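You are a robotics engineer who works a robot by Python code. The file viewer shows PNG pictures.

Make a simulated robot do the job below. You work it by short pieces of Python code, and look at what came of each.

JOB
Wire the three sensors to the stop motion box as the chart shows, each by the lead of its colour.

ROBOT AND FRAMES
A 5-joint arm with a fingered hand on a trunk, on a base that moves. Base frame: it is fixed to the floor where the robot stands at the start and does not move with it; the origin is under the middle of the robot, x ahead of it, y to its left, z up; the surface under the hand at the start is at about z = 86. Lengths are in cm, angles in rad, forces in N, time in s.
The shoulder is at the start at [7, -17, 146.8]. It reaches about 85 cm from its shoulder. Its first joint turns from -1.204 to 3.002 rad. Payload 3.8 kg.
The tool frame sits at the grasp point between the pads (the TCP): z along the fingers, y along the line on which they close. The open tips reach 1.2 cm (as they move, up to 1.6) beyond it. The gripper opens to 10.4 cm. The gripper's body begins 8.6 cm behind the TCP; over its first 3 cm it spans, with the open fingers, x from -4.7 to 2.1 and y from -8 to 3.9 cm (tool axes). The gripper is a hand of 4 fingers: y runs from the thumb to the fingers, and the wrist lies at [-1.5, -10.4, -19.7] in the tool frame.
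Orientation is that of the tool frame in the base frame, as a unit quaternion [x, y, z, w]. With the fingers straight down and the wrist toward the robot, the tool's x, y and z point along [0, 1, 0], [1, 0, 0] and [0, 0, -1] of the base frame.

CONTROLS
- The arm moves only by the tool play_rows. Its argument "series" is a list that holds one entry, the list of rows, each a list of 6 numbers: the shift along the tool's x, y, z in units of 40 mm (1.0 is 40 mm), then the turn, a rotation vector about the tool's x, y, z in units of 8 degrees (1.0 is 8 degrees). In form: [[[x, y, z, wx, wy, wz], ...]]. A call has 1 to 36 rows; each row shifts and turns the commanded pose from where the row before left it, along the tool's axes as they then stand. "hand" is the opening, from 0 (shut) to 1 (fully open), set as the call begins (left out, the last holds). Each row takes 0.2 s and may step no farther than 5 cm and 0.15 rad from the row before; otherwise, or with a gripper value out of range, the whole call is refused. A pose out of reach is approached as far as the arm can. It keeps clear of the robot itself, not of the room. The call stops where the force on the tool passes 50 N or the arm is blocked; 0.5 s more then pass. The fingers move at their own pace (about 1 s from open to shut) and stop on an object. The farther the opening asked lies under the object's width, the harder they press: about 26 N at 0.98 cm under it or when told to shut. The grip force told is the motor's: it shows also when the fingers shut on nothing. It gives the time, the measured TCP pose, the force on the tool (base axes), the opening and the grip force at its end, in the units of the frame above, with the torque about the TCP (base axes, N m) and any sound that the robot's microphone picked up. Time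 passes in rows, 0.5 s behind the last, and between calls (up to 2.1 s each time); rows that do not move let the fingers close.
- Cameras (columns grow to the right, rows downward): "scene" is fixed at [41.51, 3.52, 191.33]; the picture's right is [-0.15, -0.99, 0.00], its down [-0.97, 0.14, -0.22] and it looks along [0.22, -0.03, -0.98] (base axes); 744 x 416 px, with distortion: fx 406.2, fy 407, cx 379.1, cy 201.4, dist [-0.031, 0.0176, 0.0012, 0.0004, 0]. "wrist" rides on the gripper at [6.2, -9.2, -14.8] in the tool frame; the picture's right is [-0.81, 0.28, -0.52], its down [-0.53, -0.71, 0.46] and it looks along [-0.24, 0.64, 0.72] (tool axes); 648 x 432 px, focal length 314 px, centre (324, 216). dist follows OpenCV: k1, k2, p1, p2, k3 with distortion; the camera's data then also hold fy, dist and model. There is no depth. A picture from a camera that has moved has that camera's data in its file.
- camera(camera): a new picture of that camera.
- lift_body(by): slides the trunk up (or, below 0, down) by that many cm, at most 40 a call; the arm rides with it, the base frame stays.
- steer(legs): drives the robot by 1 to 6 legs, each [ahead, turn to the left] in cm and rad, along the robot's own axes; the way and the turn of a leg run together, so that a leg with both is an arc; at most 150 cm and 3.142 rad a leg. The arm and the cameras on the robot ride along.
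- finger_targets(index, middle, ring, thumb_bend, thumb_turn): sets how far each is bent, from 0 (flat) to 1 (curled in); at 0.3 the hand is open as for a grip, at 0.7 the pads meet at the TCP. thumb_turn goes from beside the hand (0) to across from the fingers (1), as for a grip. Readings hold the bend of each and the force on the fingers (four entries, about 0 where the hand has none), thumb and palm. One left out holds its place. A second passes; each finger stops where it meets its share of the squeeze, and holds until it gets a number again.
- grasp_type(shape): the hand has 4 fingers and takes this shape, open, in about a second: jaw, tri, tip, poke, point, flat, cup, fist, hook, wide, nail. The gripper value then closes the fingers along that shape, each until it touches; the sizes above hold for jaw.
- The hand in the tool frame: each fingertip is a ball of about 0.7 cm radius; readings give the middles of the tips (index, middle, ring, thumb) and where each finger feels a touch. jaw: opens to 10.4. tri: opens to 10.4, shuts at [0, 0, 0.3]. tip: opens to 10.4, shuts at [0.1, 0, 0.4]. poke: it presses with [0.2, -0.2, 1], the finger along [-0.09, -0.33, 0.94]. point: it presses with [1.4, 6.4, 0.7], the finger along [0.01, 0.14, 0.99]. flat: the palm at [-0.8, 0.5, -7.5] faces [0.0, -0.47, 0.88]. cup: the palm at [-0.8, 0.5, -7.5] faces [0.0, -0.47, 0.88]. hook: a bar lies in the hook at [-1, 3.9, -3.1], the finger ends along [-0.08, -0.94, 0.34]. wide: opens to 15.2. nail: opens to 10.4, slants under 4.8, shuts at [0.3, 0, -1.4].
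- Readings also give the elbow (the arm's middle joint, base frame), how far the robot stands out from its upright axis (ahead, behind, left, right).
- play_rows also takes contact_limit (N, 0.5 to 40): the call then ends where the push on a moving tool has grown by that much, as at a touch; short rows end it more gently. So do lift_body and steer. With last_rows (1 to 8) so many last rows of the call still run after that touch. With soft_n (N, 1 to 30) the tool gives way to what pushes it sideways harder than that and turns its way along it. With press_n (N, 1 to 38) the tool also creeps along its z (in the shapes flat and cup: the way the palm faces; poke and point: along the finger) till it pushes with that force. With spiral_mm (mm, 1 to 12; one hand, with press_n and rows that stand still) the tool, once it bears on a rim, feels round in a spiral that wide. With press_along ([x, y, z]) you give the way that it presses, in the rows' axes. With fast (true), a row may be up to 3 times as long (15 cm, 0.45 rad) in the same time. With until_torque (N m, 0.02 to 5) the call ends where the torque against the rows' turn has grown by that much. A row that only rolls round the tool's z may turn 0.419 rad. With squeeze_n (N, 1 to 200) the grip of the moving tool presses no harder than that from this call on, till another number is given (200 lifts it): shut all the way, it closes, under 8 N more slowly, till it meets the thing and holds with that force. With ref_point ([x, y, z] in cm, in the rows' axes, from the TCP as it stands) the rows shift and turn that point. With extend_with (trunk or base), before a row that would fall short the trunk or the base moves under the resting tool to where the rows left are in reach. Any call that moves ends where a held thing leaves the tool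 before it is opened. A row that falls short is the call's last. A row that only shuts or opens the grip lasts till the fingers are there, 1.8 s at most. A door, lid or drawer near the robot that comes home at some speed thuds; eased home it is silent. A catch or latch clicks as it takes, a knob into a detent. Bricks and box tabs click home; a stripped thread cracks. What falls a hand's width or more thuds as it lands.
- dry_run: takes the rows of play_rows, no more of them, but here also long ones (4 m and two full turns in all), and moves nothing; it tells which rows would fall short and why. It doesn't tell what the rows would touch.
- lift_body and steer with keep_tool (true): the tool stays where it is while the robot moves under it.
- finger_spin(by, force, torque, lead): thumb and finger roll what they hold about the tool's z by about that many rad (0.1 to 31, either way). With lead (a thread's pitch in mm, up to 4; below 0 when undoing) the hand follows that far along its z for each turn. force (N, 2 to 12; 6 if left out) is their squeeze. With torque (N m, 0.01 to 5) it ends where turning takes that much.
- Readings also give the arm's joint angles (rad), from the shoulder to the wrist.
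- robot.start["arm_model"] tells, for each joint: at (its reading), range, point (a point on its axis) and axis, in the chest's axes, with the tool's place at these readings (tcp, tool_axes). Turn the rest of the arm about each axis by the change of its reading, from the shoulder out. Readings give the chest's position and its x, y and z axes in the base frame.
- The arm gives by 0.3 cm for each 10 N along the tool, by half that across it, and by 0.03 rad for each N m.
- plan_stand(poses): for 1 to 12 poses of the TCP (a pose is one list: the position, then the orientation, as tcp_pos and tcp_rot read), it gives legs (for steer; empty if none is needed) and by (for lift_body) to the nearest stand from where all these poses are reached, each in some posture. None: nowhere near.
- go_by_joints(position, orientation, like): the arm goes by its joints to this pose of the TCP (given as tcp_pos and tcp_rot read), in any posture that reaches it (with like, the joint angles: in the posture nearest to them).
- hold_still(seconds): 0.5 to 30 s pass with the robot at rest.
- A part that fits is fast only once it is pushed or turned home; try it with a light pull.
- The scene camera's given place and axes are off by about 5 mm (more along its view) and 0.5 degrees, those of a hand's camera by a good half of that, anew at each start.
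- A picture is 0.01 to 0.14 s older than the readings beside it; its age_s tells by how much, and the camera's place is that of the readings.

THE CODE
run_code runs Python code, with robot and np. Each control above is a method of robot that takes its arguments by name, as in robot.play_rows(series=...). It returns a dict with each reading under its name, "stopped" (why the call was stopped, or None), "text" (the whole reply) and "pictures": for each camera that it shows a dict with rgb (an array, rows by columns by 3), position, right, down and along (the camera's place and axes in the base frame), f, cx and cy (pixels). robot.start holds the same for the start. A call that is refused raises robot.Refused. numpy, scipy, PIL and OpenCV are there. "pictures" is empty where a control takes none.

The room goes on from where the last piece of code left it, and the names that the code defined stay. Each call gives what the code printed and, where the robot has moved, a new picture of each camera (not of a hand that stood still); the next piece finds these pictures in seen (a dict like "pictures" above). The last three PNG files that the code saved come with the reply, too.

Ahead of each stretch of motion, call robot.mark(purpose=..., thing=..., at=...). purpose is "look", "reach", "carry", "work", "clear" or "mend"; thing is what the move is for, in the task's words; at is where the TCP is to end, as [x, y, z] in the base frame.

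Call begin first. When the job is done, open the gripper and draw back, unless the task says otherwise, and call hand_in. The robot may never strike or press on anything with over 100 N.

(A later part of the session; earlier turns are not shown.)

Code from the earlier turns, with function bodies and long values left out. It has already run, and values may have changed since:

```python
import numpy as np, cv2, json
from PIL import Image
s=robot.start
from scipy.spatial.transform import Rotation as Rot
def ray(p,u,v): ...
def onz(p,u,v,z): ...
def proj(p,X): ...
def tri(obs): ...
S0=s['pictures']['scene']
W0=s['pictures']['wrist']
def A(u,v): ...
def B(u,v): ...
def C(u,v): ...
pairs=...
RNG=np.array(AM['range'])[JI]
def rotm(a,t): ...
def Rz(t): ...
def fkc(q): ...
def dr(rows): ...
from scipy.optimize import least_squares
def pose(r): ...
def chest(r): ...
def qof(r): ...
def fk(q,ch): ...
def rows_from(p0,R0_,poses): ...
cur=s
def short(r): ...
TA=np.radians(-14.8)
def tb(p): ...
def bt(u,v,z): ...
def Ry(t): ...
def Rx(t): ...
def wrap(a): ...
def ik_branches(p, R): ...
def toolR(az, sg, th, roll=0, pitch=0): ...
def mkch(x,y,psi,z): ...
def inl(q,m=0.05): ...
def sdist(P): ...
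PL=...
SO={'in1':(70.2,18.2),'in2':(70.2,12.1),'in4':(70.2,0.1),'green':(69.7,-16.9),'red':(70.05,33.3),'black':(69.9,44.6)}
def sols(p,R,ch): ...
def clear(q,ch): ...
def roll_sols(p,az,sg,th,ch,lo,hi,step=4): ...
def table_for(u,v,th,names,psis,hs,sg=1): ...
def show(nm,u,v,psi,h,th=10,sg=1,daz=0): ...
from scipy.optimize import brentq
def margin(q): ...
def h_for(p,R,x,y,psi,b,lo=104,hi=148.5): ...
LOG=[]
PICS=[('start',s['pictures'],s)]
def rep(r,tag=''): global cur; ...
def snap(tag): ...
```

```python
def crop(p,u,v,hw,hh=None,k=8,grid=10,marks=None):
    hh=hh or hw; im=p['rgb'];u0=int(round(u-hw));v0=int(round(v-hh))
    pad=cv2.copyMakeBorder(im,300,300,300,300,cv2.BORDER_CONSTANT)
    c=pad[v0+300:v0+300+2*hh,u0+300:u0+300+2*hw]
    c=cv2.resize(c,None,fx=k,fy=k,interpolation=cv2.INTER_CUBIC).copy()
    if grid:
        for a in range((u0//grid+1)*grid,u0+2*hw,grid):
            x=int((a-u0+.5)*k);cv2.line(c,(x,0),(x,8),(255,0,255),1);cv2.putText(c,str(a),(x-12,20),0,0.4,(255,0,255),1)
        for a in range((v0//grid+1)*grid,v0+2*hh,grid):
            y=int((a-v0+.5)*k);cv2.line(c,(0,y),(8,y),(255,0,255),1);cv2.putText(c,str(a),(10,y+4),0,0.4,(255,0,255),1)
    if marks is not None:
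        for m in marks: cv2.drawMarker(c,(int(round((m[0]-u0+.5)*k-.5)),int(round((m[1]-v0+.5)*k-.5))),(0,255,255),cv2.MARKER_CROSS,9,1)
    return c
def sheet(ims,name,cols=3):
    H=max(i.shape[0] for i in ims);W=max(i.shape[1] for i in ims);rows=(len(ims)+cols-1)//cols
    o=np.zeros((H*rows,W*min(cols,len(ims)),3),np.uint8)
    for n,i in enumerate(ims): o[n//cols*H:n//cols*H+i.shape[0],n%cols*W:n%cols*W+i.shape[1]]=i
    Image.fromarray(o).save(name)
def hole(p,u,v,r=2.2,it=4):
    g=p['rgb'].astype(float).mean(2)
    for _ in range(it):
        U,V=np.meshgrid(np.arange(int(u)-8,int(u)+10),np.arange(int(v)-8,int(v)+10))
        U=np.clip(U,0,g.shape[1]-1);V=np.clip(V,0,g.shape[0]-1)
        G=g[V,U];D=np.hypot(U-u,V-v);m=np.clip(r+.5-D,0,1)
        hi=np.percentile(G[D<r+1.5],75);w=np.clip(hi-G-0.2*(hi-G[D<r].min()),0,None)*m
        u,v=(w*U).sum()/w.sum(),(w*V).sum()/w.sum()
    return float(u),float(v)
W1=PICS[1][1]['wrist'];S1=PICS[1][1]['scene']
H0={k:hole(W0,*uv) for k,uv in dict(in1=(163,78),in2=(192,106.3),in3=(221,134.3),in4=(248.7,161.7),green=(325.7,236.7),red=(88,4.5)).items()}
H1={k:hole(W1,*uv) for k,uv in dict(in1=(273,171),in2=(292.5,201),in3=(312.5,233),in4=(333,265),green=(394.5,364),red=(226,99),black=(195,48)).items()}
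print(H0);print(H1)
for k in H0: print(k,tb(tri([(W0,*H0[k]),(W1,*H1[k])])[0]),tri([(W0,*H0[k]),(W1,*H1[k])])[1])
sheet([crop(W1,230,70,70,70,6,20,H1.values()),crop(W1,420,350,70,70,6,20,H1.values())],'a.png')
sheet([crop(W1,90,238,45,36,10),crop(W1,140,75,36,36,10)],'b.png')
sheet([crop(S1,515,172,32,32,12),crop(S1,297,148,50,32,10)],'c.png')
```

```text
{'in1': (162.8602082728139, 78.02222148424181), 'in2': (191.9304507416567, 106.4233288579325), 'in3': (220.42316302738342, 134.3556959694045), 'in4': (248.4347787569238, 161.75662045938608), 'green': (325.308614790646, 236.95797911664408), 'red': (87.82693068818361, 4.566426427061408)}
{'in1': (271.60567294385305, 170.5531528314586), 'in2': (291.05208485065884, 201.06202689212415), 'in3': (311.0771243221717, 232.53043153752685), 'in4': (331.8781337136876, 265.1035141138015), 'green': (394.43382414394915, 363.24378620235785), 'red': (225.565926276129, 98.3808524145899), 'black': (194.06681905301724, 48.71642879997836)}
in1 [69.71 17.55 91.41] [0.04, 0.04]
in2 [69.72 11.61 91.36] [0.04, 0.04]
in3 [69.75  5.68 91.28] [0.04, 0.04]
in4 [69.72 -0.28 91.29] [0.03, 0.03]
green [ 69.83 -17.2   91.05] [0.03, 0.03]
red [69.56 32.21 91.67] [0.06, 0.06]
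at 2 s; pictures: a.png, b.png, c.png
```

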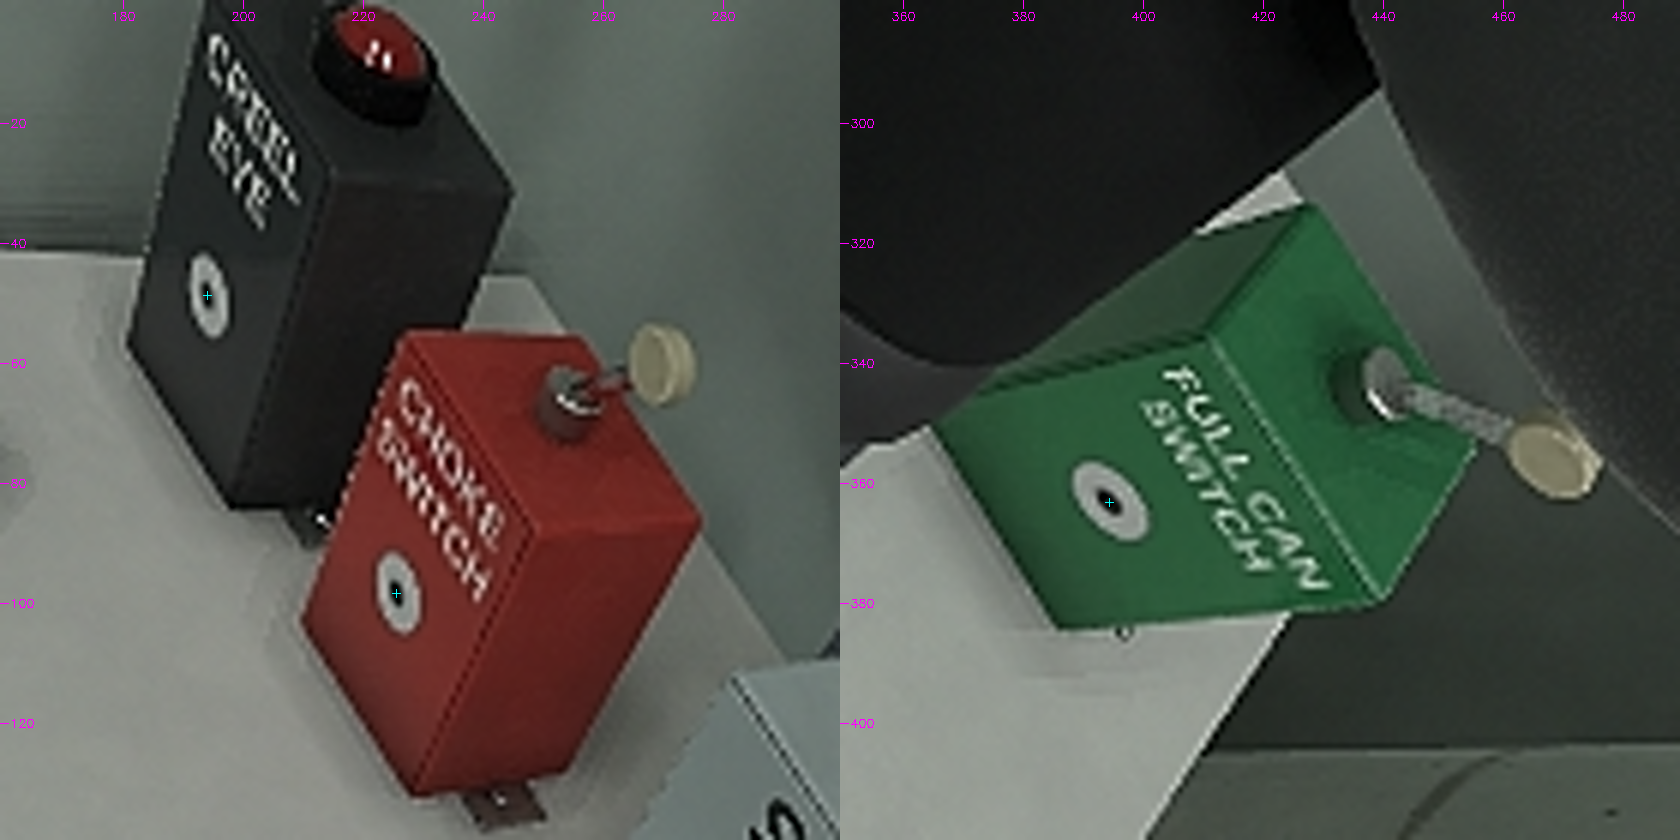

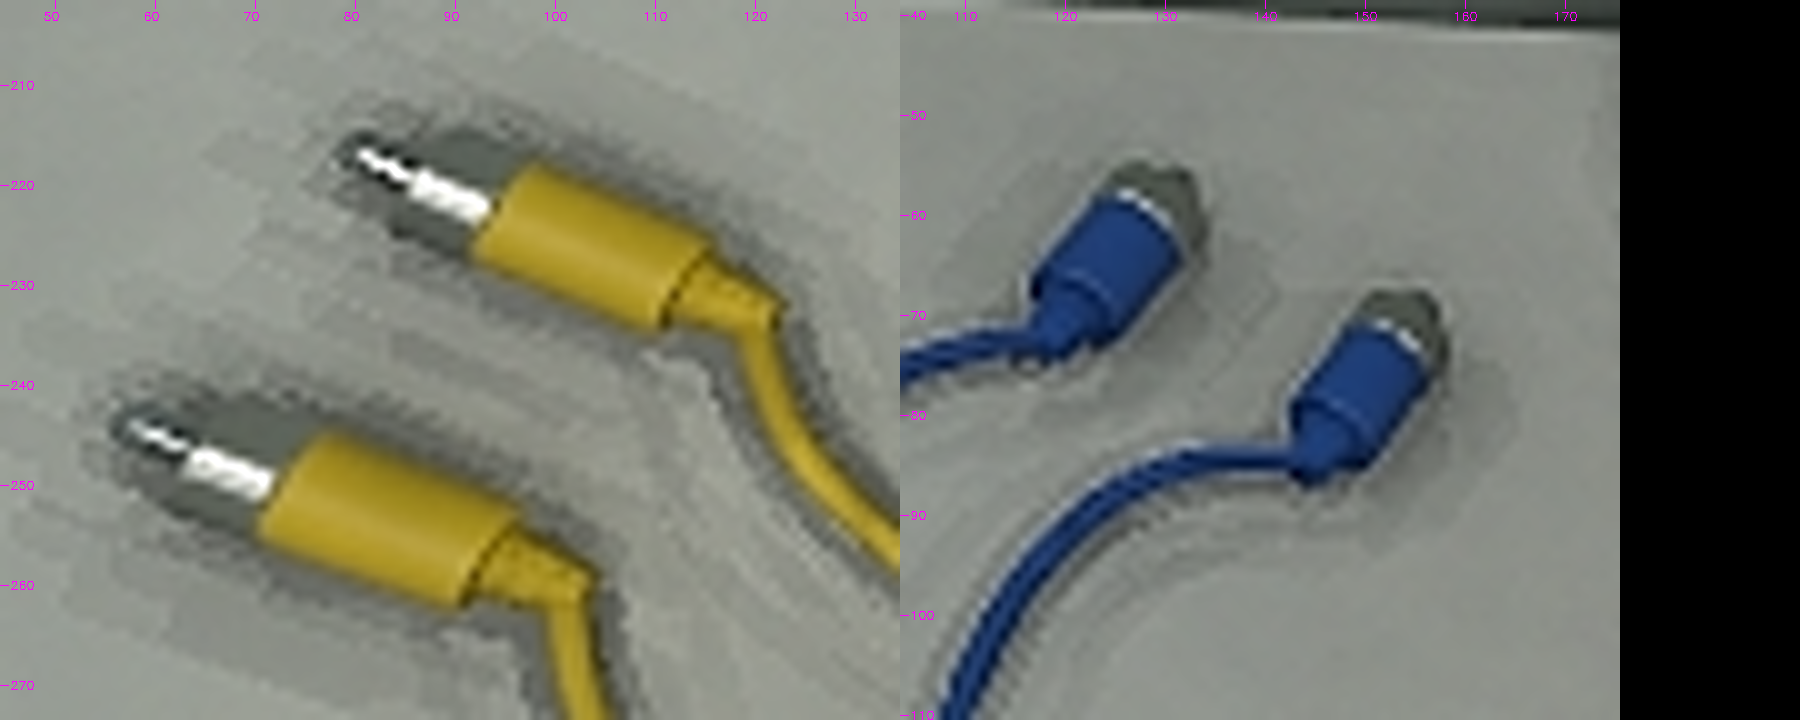

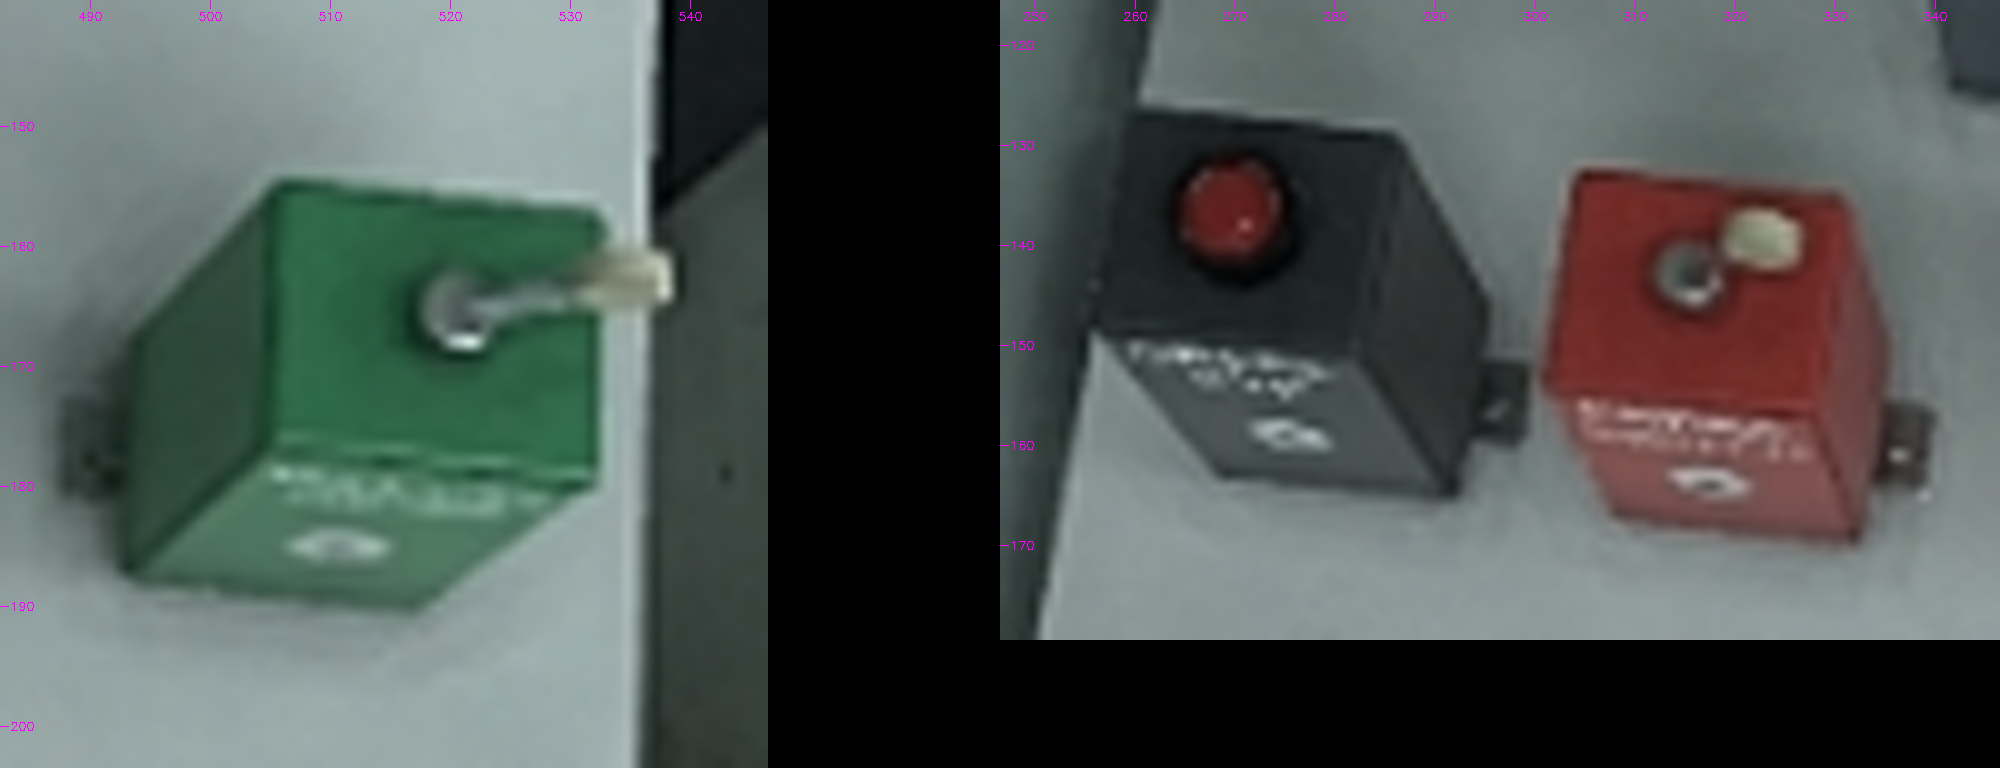

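```python
VIEWS={'S':S0,'W0':W0,'W1':W1}
OBS=[]
def ob(v,k,u,w,sg=0.6): OBS.append((v,k,float(u),float(w),sg))
for k,uv in H0.items(): ob('W0',k,*uv,0.25)
for k,uv in H1.items(): ob('W1',k,*uv,0.25)
for k,o in pairs.items():
    if k in('in1','in2','in3','in4'): ob('S',k,o[0][1],o[0][2],0.7)
    if k.startswith('box') or k.startswith('cross') or k in('greenBL','greenBR','redBR'):
        ob('S',k,o[0][1],o[0][2],0.7); ob('W0',k,o[1][1],o[1][2],0.7)
ob('S','green',510.7,185,0.4);ob('S','red',317.2,163.8,0.4);ob('S','black',275.6,159,0.4)
for k,a,b in [('greenBL',None,(364.7,350.5)),('greenBR',None,(386,384.5)),('redBR',None,(228.5,132.5)),('redBL',(307.5,167.2),(209.5,103)),('blackBL',(268,163),(180.7,57)),('blackBR',(292.3,165.2),(198,84)),
  ('greenTL',(505,175.5),(411,335.5)),('greenTR',(532.3,179),(440,379.5)),('greenTLb',(505.2,154.3),(428,313)),('greenTRb',(533,157),(455.5,354.5)),('greenRoll',(534.6,162.6),(468.5,355.5)),
  ('redTL',(300.8,153.5),(226,54.5)),('redTR',(327.7,156),(249,88.3)),('redTLb',(304,132.5),(256,55.5)),('redTRb',(331,135),(276.5,85.5)),('redRoll',(322.7,139.3),(270,60)),('blackTR',(282,151.3),(215,29.5)),('blackTRb',(286,128.7),(245,31.5))]:
    if a: ob('S',k,*a,0.6)
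    ob('W1',k,*b,0.6)
def camfix(p,x):
    M=np.stack([p['right'],p['down'],p['along']],1).astype(float)
    U_,_,V_=np.linalg.svd(M);M=U_@V_
    M2=M@Rot.from_rotvec(x[3:6]).as_matrix()
    q=dict(p);q['position']=np.array(p['position'])+M@x[:3];q['right'],q['down'],q['along']=M2.T
    return q
CAL={'w':np.zeros(6),'s':np.zeros(6)};PTS={};TZ=86.;VFIX={}
FLAT={k:0. for k in['boxBL','boxBR','greenBL','greenBR','redBR','redBL','blackBL','blackBR']};FLAT.update({'cross%d'%i:0.45 for i in(1,2,3,4)})
SOK=['in1','in2','in3','in4','green','red','black']
TZ_PRIOR=(86.,0.5)
def bundle(verbose=True):
    global TZ,SOCK_Z,SOCK_U,FA_
    names=sorted(set(o[1] for o in OBS));wv=[v for v in VIEWS if v!='S']
    X0=[]
    for k in names:
        if k in PTS: X0.append(PTS[k])
        else:
            oo=[(VIEWS[o[0]],o[2],o[3]) for o in OBS if o[1]==k]
            X0.append(tri(oo)[0] if len(oo)>1 else onz(*oo[0],86.7))
    n=len(names);ix={k:i for i,k in enumerate(names)}
    byv={v:[o for o in OBS if o[0]==v] for v in VIEWS}
    def f(x,det=False):
        X=x[16+6*len(wv):].reshape(n,3);r=[x[:3]/0.28,x[3:6]/0.005,x[6:9]/np.array([.5,.5,.9]),x[9:12]/0.009,[(x[12]-TZ_PRIOR[0])/TZ_PRIOR[1]]];D=[]
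        for v in VIEWS:
            if not byv[v]: continue
            if v=='S': c=camfix(VIEWS[v],x[6:12])
            else:
                e=x[16+6*wv.index(v):22+6*wv.index(v)];c=camfix(VIEWS[v],x[:6]+e);r+= [e[:3]/0.03,e[3:]/0.0008]
            P=proj(c,X[[ix[o[1]] for o in byv[v]]]);E=P-np.array([o[2:4] for o in byv[v]])
            r.append((E/np.array([o[4] for o in byv[v]])[:,None]).ravel());D+=[(v,o[1],e_) for o,e_ in zip(byv[v],E)]
        nu=np.array([np.cos(x[15]),np.sin(x[15]),0])
        for k in SOK: r.append([(X[ix[k],2]-x[13])/(0.02 if k[:2]=='in' else 0.1),(X[ix[k]]@nu-x[14])/(0.02 if k[:2]=='in' else 0.15)])
        for k,dz in FLAT.items():
            if k in ix: r.append([(X[ix[k],2]-x[12]-dz)/0.12])
        return D if det else np.concatenate(r)
    x0=np.concatenate([CAL['w'],CAL['s'],[TZ,91,70,TA],np.zeros(6*len(wv)),np.ravel(X0)])
    so=least_squares(f,x0,loss='soft_l1',f_scale=2,x_scale='jac');x=so.x
    CAL['w']=x[:6];CAL['s']=x[6:12];TZ,SOCK_Z,SOCK_U,FA_=x[12:16]
    for i,v in enumerate(wv): VFIX[v]=x[16+6*i:22+6*i]
    for k,X in zip(names,x[16+6*len(wv):].reshape(n,3)): PTS[k]=X
    sd=np.sqrt(np.diag(np.linalg.pinv(so.jac.T@so.jac)))
    if verbose:
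        print('wrist',x[:3],np.degrees(x[3:6]),'sd',sd[:3],np.degrees(sd[3:6]));print('scene',x[6:9],np.degrees(x[9:12]))
        print('table z %.2f sock z %.2f u %.2f ang %.2f'%(TZ,SOCK_Z,SOCK_U,np.degrees(FA_)),'sd',sd[12:15],'cost',round(so.cost,1),len(so.fun))
        print('big',[(v,k,np.round(e,1).tolist()) for v,k,e in f(x,True) if np.abs(e).max()>1.2])
def Wc(p): return camfix(p,CAL['w'])
def Sc(p): return camfix(p,CAL['s'])
bundle()
for k,X in PTS.items(): print(k,X,tb(X))
c=Wc(W1);z=TZ+0.7
for nm,L in [('y1',[(79.5,216.3),(86,219),(94.5,222.5),(113.5,230.5),(122,234),(98,217.5),(91.5,227)]),('y2',[(56.5,243.7),(63.5,247),(73.5,250),(93.5,258),(103,261.5),(77,244.7),(70,254.7)])]:
    P=np.array([onz(c,*uv,z) for uv in L]);print(nm,P[:5,:2].tolist(),np.linalg.norm(np.diff(P[:5],axis=0),axis=1),'width',np.linalg.norm(np.cross(P[5]-P[6],ray(c,*L[2])[1])))
```

```text
wrist [ 0.02 -0.07  0.1 ] [-0.11  0.09 -0.15] sd [0.23 0.22 0.23] [0.21 0.2  0.18]
scene [ 0.11 -0.02  0.25] [0.11 0.38 0.01]
table z 86.18 sock z 90.92 u 70.10 ang -14.89 sd [0.36 0.33 0.44] cost 14.8 205
big [('W0', 'greenBL', [0.8, 1.6])]
black [78.98 24.31 90.94] [70.15 43.68 90.94]
blackBL [79.93 27.41 86.18] [70.28 46.92 86.18]
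blackBR [78.3  21.05 86.21] [70.33 40.36 86.21]
blackTR [78.34 21.09 97.52] [70.36 40.4  97.52]
blackTRb [83.9  19.67 97.61] [76.09 40.45 97.61]
boxBL [73.57  3.25 86.17] [70.3  21.94 86.17]
boxBR [ 66.81 -22.54  86.21] [70.35 -4.73 86.21]
boxTL [73.33  3.09 99.88] [70.11 21.72 99.88]
boxTR [ 66.61 -22.48  99.94] [70.14 -4.72 99.94]
boxbackTR [ 76.03 -24.96  99.77] [79.89 -4.71 99.77]
cross1 [52.14 -4.47 86.6 ] [51.55  9.   86.6 ]
cross2 [ 56.47 -10.66  86.59] [57.32  4.12 86.59]
cross3 [48.3  -7.65 86.62] [48.65  4.94 86.62]
cross4 [ 50.7  -13.95  86.63] [52.58 -0.53 86.63]
green [ 63.31 -34.65  90.91] [ 70.06 -17.32  90.91]
greenBL [ 64.17 -31.75  86.25] [ 70.15 -14.3   86.25]
greenBR [ 62.63 -37.88  86.17] [ 70.23 -20.62  86.17]
greenRoll [ 65.6  -37.59 100.91] [ 73.02 -19.58 100.91]
greenTL [ 64.55 -31.62  96.62] [ 70.48 -14.08  96.62]
greenTLb [ 69.82 -32.81  96.73] [ 75.88 -13.88  96.73]
greenTR [ 62.69 -37.92  96.84] [ 70.3  -20.65  96.84]
greenTRb [ 68.18 -39.59  96.55] [ 76.03 -20.86  96.55]
in1 [72.31 -0.82 90.92] [70.12 17.68 90.92]
in2 [70.77 -6.62 90.92] [70.12 11.68 90.92]
in3 [ 69.23 -12.42  90.92] [70.1   5.68 90.92]
in4 [ 67.69 -18.22  90.92] [70.1  -0.33 90.92]
red [76.16 13.69 90.93] [70.14 32.69 90.93]
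redBL [77.16 16.89 86.17] [70.29 36.04 86.17]
redBR [75.48 10.35 86.21] [70.33 29.29 86.21]
redRoll [ 78.41  10.73 101.07] [ 73.07  30.4  101.07]
redTL [77.2  16.97 96.69] [70.31 36.12 96.69]
redTLb [82.66 15.45 96.75] [75.97 36.05 96.75]
redTR [75.75 10.43 96.53] [70.57 29.43 96.53]
redTRb [80.89  8.98 96.9 ] [75.92 29.35 96.9 ]
y1 [[48.68910092528112, 8.586873007426268], [48.976240581086614, 7.931656484087208], [49.35948489664543, 7.065961217276476], [50.22480985814926, 5.060126624173421], [50.628696064666684, 4.147377768226935]] [0.72 0.95 2.18 1.  ] width 1.298283141111513
y2 [[45.1108401540598, 6.98105571761865], [45.35152987104174, 6.271854562737756], [45.8180614412323, 5.414918697943071], [46.637815885740814, 3.448488025441666], [47.059638582541375, 2.5183035036506496]] [0.75 0.98 2.13 1.02] width 1.244406395020698
at 2 s; pictures: none, as the robot has not moved
```

```python
PR,LRING,LBODY,LREL,LPIN=0.65,0.95,3.1,4.1,0.9
def bb(u,v): return 20+(u+.5)/10-.5,290+(v+.5)/10-.5
c=Wc(W0)
PLUG={}
for nm,a,b in [('o2',(812,462),(853,262)),('o1',(316,468),(378,258))]:
    A_=onz(c,*bb(*a),TZ+PR);B_=onz(c,*bb(*b),TZ+PR);ax=(A_-B_)/np.linalg.norm(A_-B_);mid=(A_+B_)/2
    PLUG[nm]=(mid+ax*(LRING+LBODY)/2,ax);print(nm,PLUG[nm],np.degrees(np.arctan2(ax[1],ax[0])),np.linalg.norm(A_-B_))
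def smooth(n): t=np.linspace(0,1,n+1); return t*t*(3-2*t)
def path_rows(Q,ch=None):
    ch=ch or chest(cur);P=[fk(q,ch) for q in Q];return rows_from(*P[0],P[1:]),P
def rowmax(rows):
    r=np.array(rows);return np.linalg.norm(r[:,:3],axis=1).max()*4,np.linalg.norm(r[:,3:],axis=1).max()*np.radians(8)
def jpath(qs,ch=None,dmax=4.0,amax=0.135,nmin=3):
    from scipy.interpolate import CubicSpline
    qs=np.array(qs);L=np.r_[0,np.cumsum(np.linalg.norm(np.diff(qs,axis=0),axis=1)+1e-6)];L/=L[-1]
    cs=CubicSpline(L,qs,bc_type='natural')
    for n in range(nmin,80):
        t=np.linspace(0,1,n+1);t=0.5*t+0.5*t*t*(3-2*t)
        Q=cs(t);rows,P=path_rows(Q,ch);d,a=rowmax(rows)
        if d<dmax and a<amax: return Q,rows,P
def check(Q,rows,P,ch=None,dry=True):
    ch=ch or chest(cur)
    print('rows',len(rows),'max',np.round(rowmax(rows),3),'min clear',min(clear(q,ch) for q in Q),'min margin %.2f'%min(margin(q) for q in Q),'tcp z min %.1f'%min(p[0][2] for p in P))
    if dry: print(short(robot.dry_run(series=[rows[:36]])))
F,ax=PLUG['o2'];az=np.arctan2(ax[1],ax[0]);TH=np.radians(9)
Rg=toolR(az,1,TH,np.radians(-3));pg=F-ax*2.0;pg[2]=TZ+1.3
ch=chest(cur);psi=np.arctan2(ch[1][1,0],ch[1][0,0])
(hg,qg),=h_for(pg,Rg,ch[0][0],ch[0][1],psi,1);print(hg,qg,margin(qg))
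Q,rows,P=jpath([qof(cur),qg]);check(Q,rows,P);print(np.array([p[0] for p in P])[::3])
```

```text
o2 (array([ 38.06, -16.48,  86.83]), array([-0.89, -0.45,  0.  ])) -153.43375736143506 2.06825951842887
o1 (array([ 36.28, -12.77,  86.83]), array([-0.9 , -0.43,  0.  ])) -154.4114793337261 2.0396865776014335
121.88700662043742 [-1.01  2.34  1.88  0.71  0.86] 0.14140808646892244
rows 17 max [0.81 0.13] min clear (np.float64(23.000607420131686), 4) min margin 0.14 tcp z min 110.5
every row is in reach
[[ 48.1  -12.86 114.11]
 [ 46.81 -13.01 112.56]
 [ 44.96 -13.42 111.11]
 [ 43.06 -14.07 110.49]
 [ 41.46 -14.76 110.83]
 [ 40.32 -15.32 111.77]]
at 2 s; pictures: scene, wrist
```

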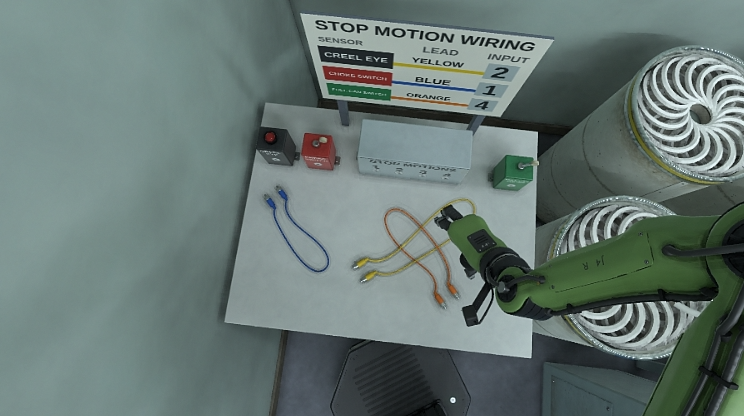

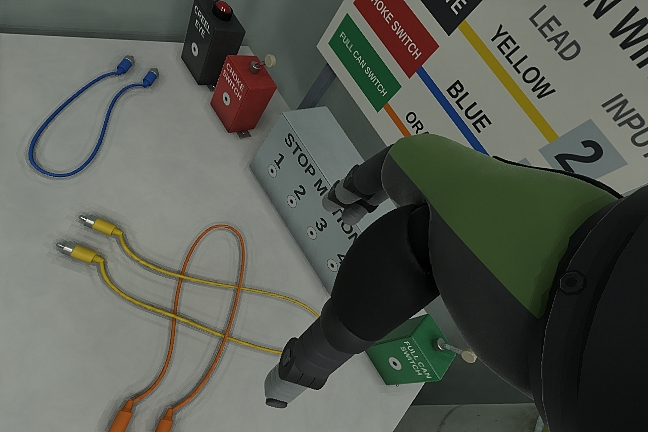

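```python
robot.mark(purpose='reach',thing='orange lead plug',at=[float(x) for x in pg])
r=rep(robot.play_rows(series=[rows],hand=0.27),'swing');snap('swung')
print(qg,P[-1][0],Rot.from_matrix(Rg).as_quat(),r['tcp_rot'])
if r['stopped'] is None:
    r=rep(robot.lift_body(by=float(pg[2]+6-r['tcp_pos'][2])),'down');d=snap('over o2')
```

```text
swing | stop: None | t 6.3 | tcp [39.82, -15.37, 112.42] tb [ 42.43  -4.69 112.42] | F [0.5, 0.2, -0.1] M [-0.02, 0.0, 0.01] | gap 2.79 grip 0.0
   q [-1.01  2.35  1.89  0.71  0.87] chest [0.14, 0.04, 146.9] xyh [-0.03, 0.07, 0.296] out [45.8, 27.2, 30.9, 48.7] tips [[0.97, 2.16, 0.44], [-0.8, 2.14, 0.45], [-2.53, -0.78, -5.52], [0.06, -2.15, 0.31]] ff [0.0, 0.0, 0.1, 0.0, 0.1, 0.1]
   extra {"joints allow a turn about the tool's z of": [0.0, 0.0]}
[-1.01  2.34  1.88  0.71  0.86] [ 39.85 -15.56 112.39] [-0.23  0.97  0.01 -0.08] [-0.23, 0.97, 0.005, -0.082]
down | stop: None | t 8.9 | tcp [39.78, -15.45, 93.66] tb [42.41 -4.78 93.66] | F [0.9, 0.4, 0.0] M [-0.01, 0.02, -0.04] | gap 2.79 grip 0.0
   q [-1.01  2.34  1.89  0.71  0.86] chest [0.01, -0.01, 127.97] xyh [-0.03, 0.07, 0.296] out [45.7, 27.2, 30.9, 48.7] tips [[0.97, 2.16, 0.44], [-0.8, 2.14, 0.45], [-2.53, -0.78, -5.52], [0.06, -2.15, 0.31]] ff [0.0, 0.1, 0.0, 0.0, 0.0, 0.0]
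at 9 s; pictures: scene, wrist
```

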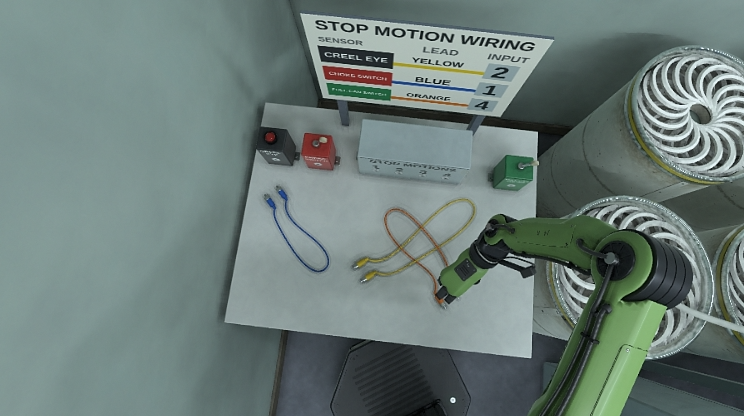

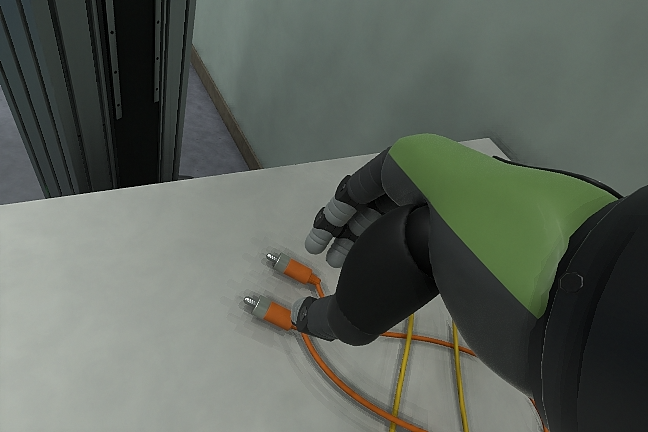

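```python
from scipy.ndimage import map_coordinates,gaussian_filter
def frame(a):
    a=a/np.linalg.norm(a);e1=np.cross(a,[0.3,0.2,0.93]);e1/=np.linalg.norm(e1);return a,e1,np.cross(a,e1)
RREL0,RREL1,RPIN=0.42,0.24,0.175
def plug_curves(c,F,a):
    a,e1,e2=frame(a);t=np.linspace(0,2*np.pi,40);C=[]
    for s_,r_ in[(0,PR),(LRING,PR),(LBODY,PR),(LREL,RREL1),(0,RPIN),(-LPIN,RPIN)]:
        C.append(proj(c,F-a*s_+r_*(np.outer(np.cos(t),e1)+np.outer(np.sin(t),e2))))
    n=np.cross(a,F-c['position']);n/=np.linalg.norm(n)
    for sg in(1,-1):
        C.append(proj(c,[F+sg*PR*n,F-a*LBODY+sg*PR*n]));C.append(proj(c,[F+sg*RPIN*n,F+a*LPIN+sg*RPIN*n]))
    return C
def overlay(p,c,curves,u,v,hw,hh=None,k=10,col=(0,255,255)):
    hh=hh or hw;im=crop(p,u,v,hw,hh,k);u0=int(round(u-hw));v0=int(round(v-hh))
    for C in curves:
        P=((np.array(C)-[u0,v0]+.5)*k-.5)*16
        cv2.polylines(im,[P.astype(np.int32)],False,col,1,cv2.LINE_AA,4)
    return im
def ball(c,X,r):
    a,e1,e2=frame(X-c['position']);t=np.linspace(0,2*np.pi,30);return proj(c,X+r*(np.outer(np.cos(t),e1)+np.outer(np.sin(t),e2)))
W2=PICS[2][1]['wrist'];W3=PICS[3][1]['wrist']
Image.fromarray(W2['rgb']).resize((1296,864)).save('a.png')
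c=Wc(W3);p,R=pose(cur)
cv=plug_curves(c,*PLUG['o2'])+plug_curves(c,*PLUG['o1'])+[ball(c,p+R@np.array(t),0.7) for t in np.array(cur['fingertips'])[[0,1,3]]]
sheet([crop(W3,298,280,65,60,7),overlay(W3,c,cv,298,280,65,60,7)],'b.png')
```

```text
at 9 s; pictures: a.png, b.png
```

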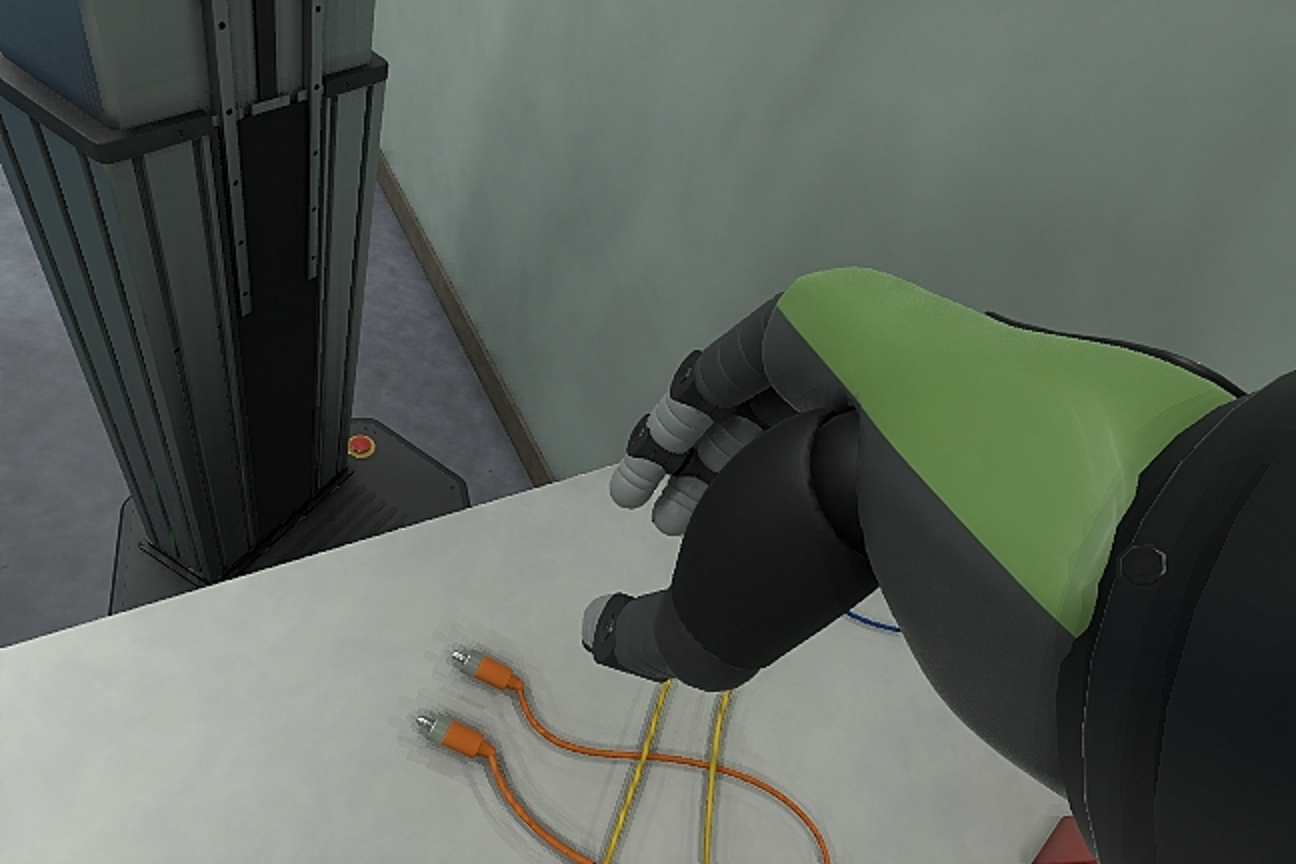

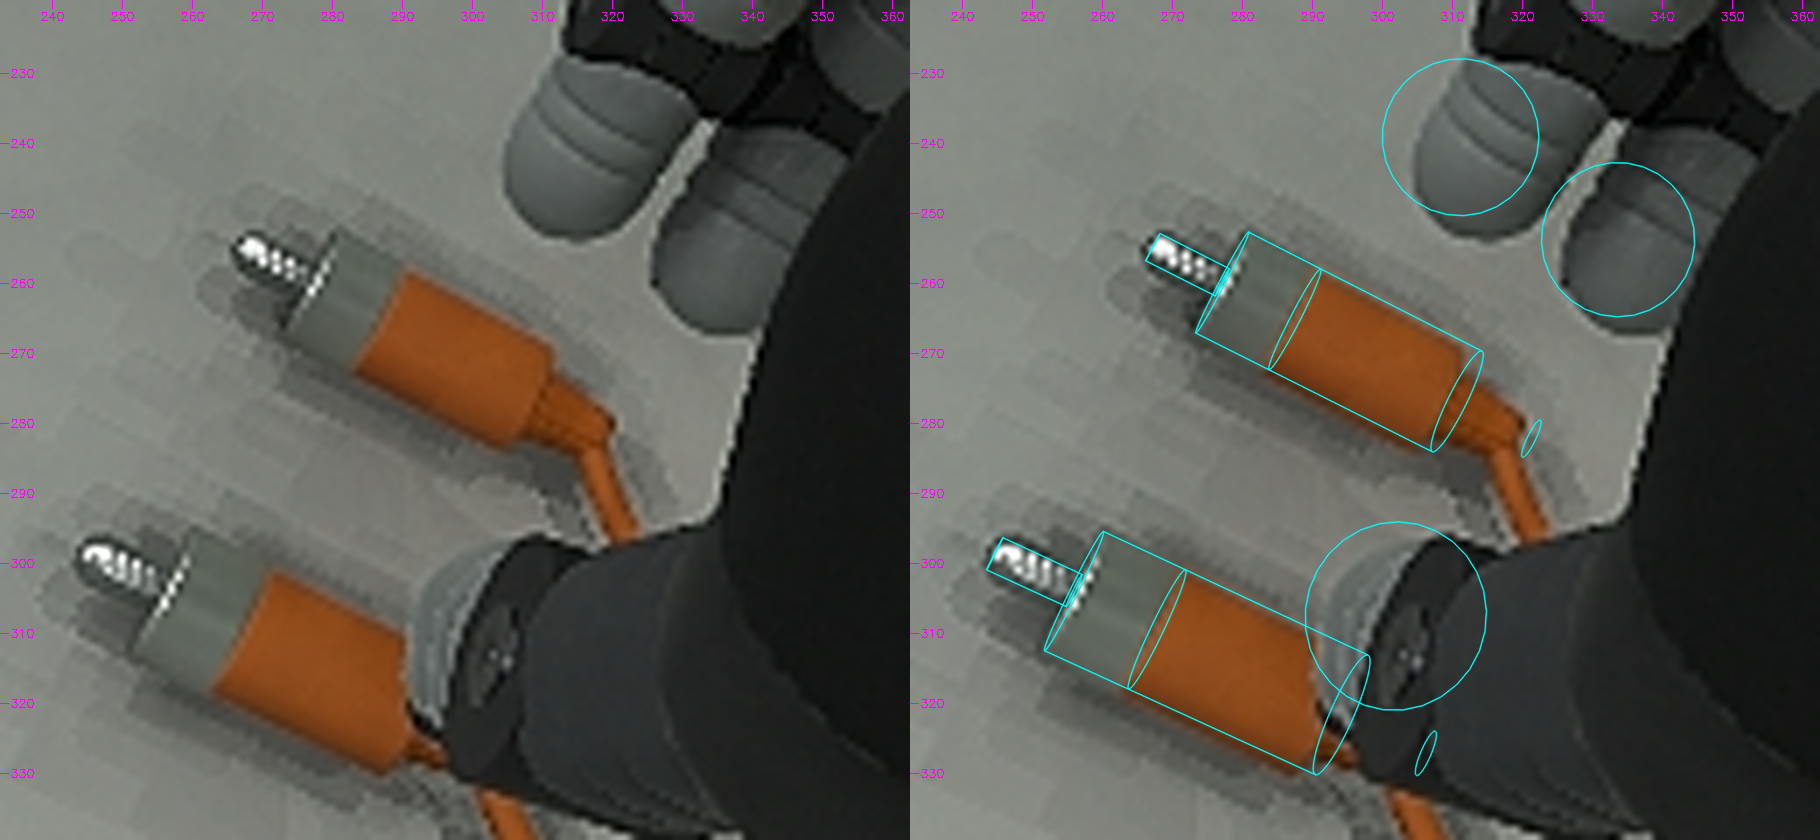

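```python
LRING,LBODY,LREL,LPIN,PR=0.9,2.9,3.9,0.9,0.65
def chroma(p,col):
    im=p['rgb'].astype(float);R_,G_,B_=im[...,0],im[...,1],im[...,2]
    m={'o':R_-0.5*(G_+B_)+3,'y':0.5*(R_+G_)-B_-4,'b':B_-0.5*(R_+G_)+4}[col]
    return m
def plug_samples(c,F,a,smin=1.15,smax=2.7):
    v=c['position']-(F-a*1.5);e=v-a*(v@a);d=np.linalg.norm(e);e/=d;n=np.cross(a,e);S=[];ca=PR/d;sa=np.sqrt(1-ca*ca)
    for s_ in np.linspace(smin,smax,9):
        for sg in(1,-1): X=F-a*s_+PR*(sg*n*sa+e*ca);S.append((X,a,sg*n))
    for t in np.radians(np.linspace(-58,58,9)):
        w=np.cos(t)*e+np.sin(t)*n;tg=np.cross(a,w);S.append((F-a*LRING+PR*w,tg,a))
    return S
def plug_edges(p,c,F,a,col,rng=4,smax=2.7,mask=None):
    m=chroma(p,col);g=p['rgb'].astype(float).mean(2);E=[]
    for i,(X,tg,out) in enumerate(plug_samples(c,F,a,smax=smax)):
        x0,x1,x2=proj(c,[X,X+0.01*tg,X+0.01*out]);t=(x1-x0)/np.linalg.norm(x1-x0);nn=np.array([-t[1],t[0]]);nn*=np.sign(nn@(x2-x0))
        if mask is not None and mask(x0): continue
        ss=np.arange(-rng-2,rng+2.01,0.25);pr=np.mean([map_coordinates(m,[x0[1]+ss*nn[1]+k*t[1],x0[0]+ss*nn[0]+k*t[0]],order=1) for k in(-.7,0,.7)],0)
        dd=pr[:-8]-pr[8:];j=int(dd.argmax())
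        if dd[j]<15: continue
        j+=4;hi=pr[max(j-8,0)];lo=pr[min(j+8,len(pr)-1)];mid=(hi+lo)/2
        k=[q for q in range(max(j-6,0),min(j+6,len(pr)-1)) if pr[q]>=mid>pr[q+1]]
        if not k: continue
        k=k[0];s_=ss[k]+0.25*(pr[k]-mid)/(pr[k]-pr[k+1]);E.append((i,x0+s_*nn,nn))
    return E
def edge_res(c,F,a,E,smax=2.7,db=0):
    S=plug_samples(c,F,a,smax=smax);P=proj(c,[S[i][0] for i,_,_ in E])
    return np.array([(P[k]-e[1])@e[2]+(db if e[0]<18 else 0) for k,e in enumerate(E)])
def fit_flat(p,F,a,col,c=None,smax=2.7,mask=None,rng=4):
    c=c or Wc(p);x=np.array([F[0],F[1],np.arctan2(a[1],a[0]),0]);mk=lambda x:(np.array([x[0],x[1],TZ+PR]),np.array([np.cos(x[2]),np.sin(x[2]),0]))
    for rg in(rng,3,2):
        E=plug_edges(p,c,*mk(x),col,rg,smax,mask)
        so=least_squares(lambda x:np.r_[edge_res(c,*mk(x),E,smax,x[3]),x[3]*0.3],x,loss='soft_l1',f_scale=0.3);x=so.x
    print('  fit',mk(x)[0],'az %.1f'%np.degrees(x[2]),'n',len(E),'rms %.2f'%np.sqrt(np.mean(so.fun**2)),'db %.2f'%x[3])
    return mk(x)
VIEWS.update(W2=W2,W3=W3)
for nm in('o1','o2'):
    for v in('W0','W2','W3'):
        F_,a_=fit_flat(VIEWS[v],*PLUG[nm],'o',smax=2.3 if (nm,v)==('o2','W3') else 2.7)
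        uv=proj(Wc(VIEWS[v]),F_-a_*1.2)[0];ob(v,nm+'c',*uv,0.3)
    FLAT[nm+'c']=PR
for nm,uv in(('y1',[(94.5,222.5),(113.5,230.5)]),('y2',[(73.5,250),(93.5,258)])):
    A_,B_=[onz(Wc(W1),*x,TZ+PR) for x in uv];a_=(A_-B_)/np.linalg.norm(A_-B_);PLUG[nm]=fit_flat(W1,A_+a_*LRING,a_,'y')
sheet([crop(W2,340,380,45,45,10),crop(W0,120,220,45,45,10),crop(W1,205,308,45,45,10),crop(W3,430,350,45,45,10)],'a.png',2)
bundle()
```

```text
fit [ 36.32 -12.74  86.83] az -154.8 n 27 rms 0.08 db 0.18
  fit [ 36.04 -12.93  86.83] az -155.5 n 27 rms 0.04 db 0.03
  fit [ 36.26 -12.81  86.83] az -155.7 n 27 rms 0.04 db 0.19
  fit [ 38.08 -16.44  86.83] az -154.5 n 27 rms 0.06 db 0.15
  fit [ 37.83 -16.64  86.83] az -155.0 n 27 rms 0.05 db 0.07
  fit [ 38.03 -16.5   86.83] az -155.1 n 27 rms 0.05 db 0.26
  fit [49.05  7.82 86.83] az 113.7 n 27 rms 0.05 db -0.08
  fit [45.49  6.19 86.83] az 114.0 n 27 rms 0.06 db -0.03
wrist [-0.02 -0.04  0.06] [-0.14  0.29 -0.25] sd [0.14 0.15 0.18] [0.15 0.17 0.17]
scene [0.04 0.02 0.37] [ 0.13  0.52 -0.03]
table z 86.27 sock z 90.98 u 70.11 ang -14.81 sd [0.28 0.28 0.13] cost 19.6 231
big [('W0', 'greenBL', [0.8, 1.7])]
at 9 s; pictures: a.png
```

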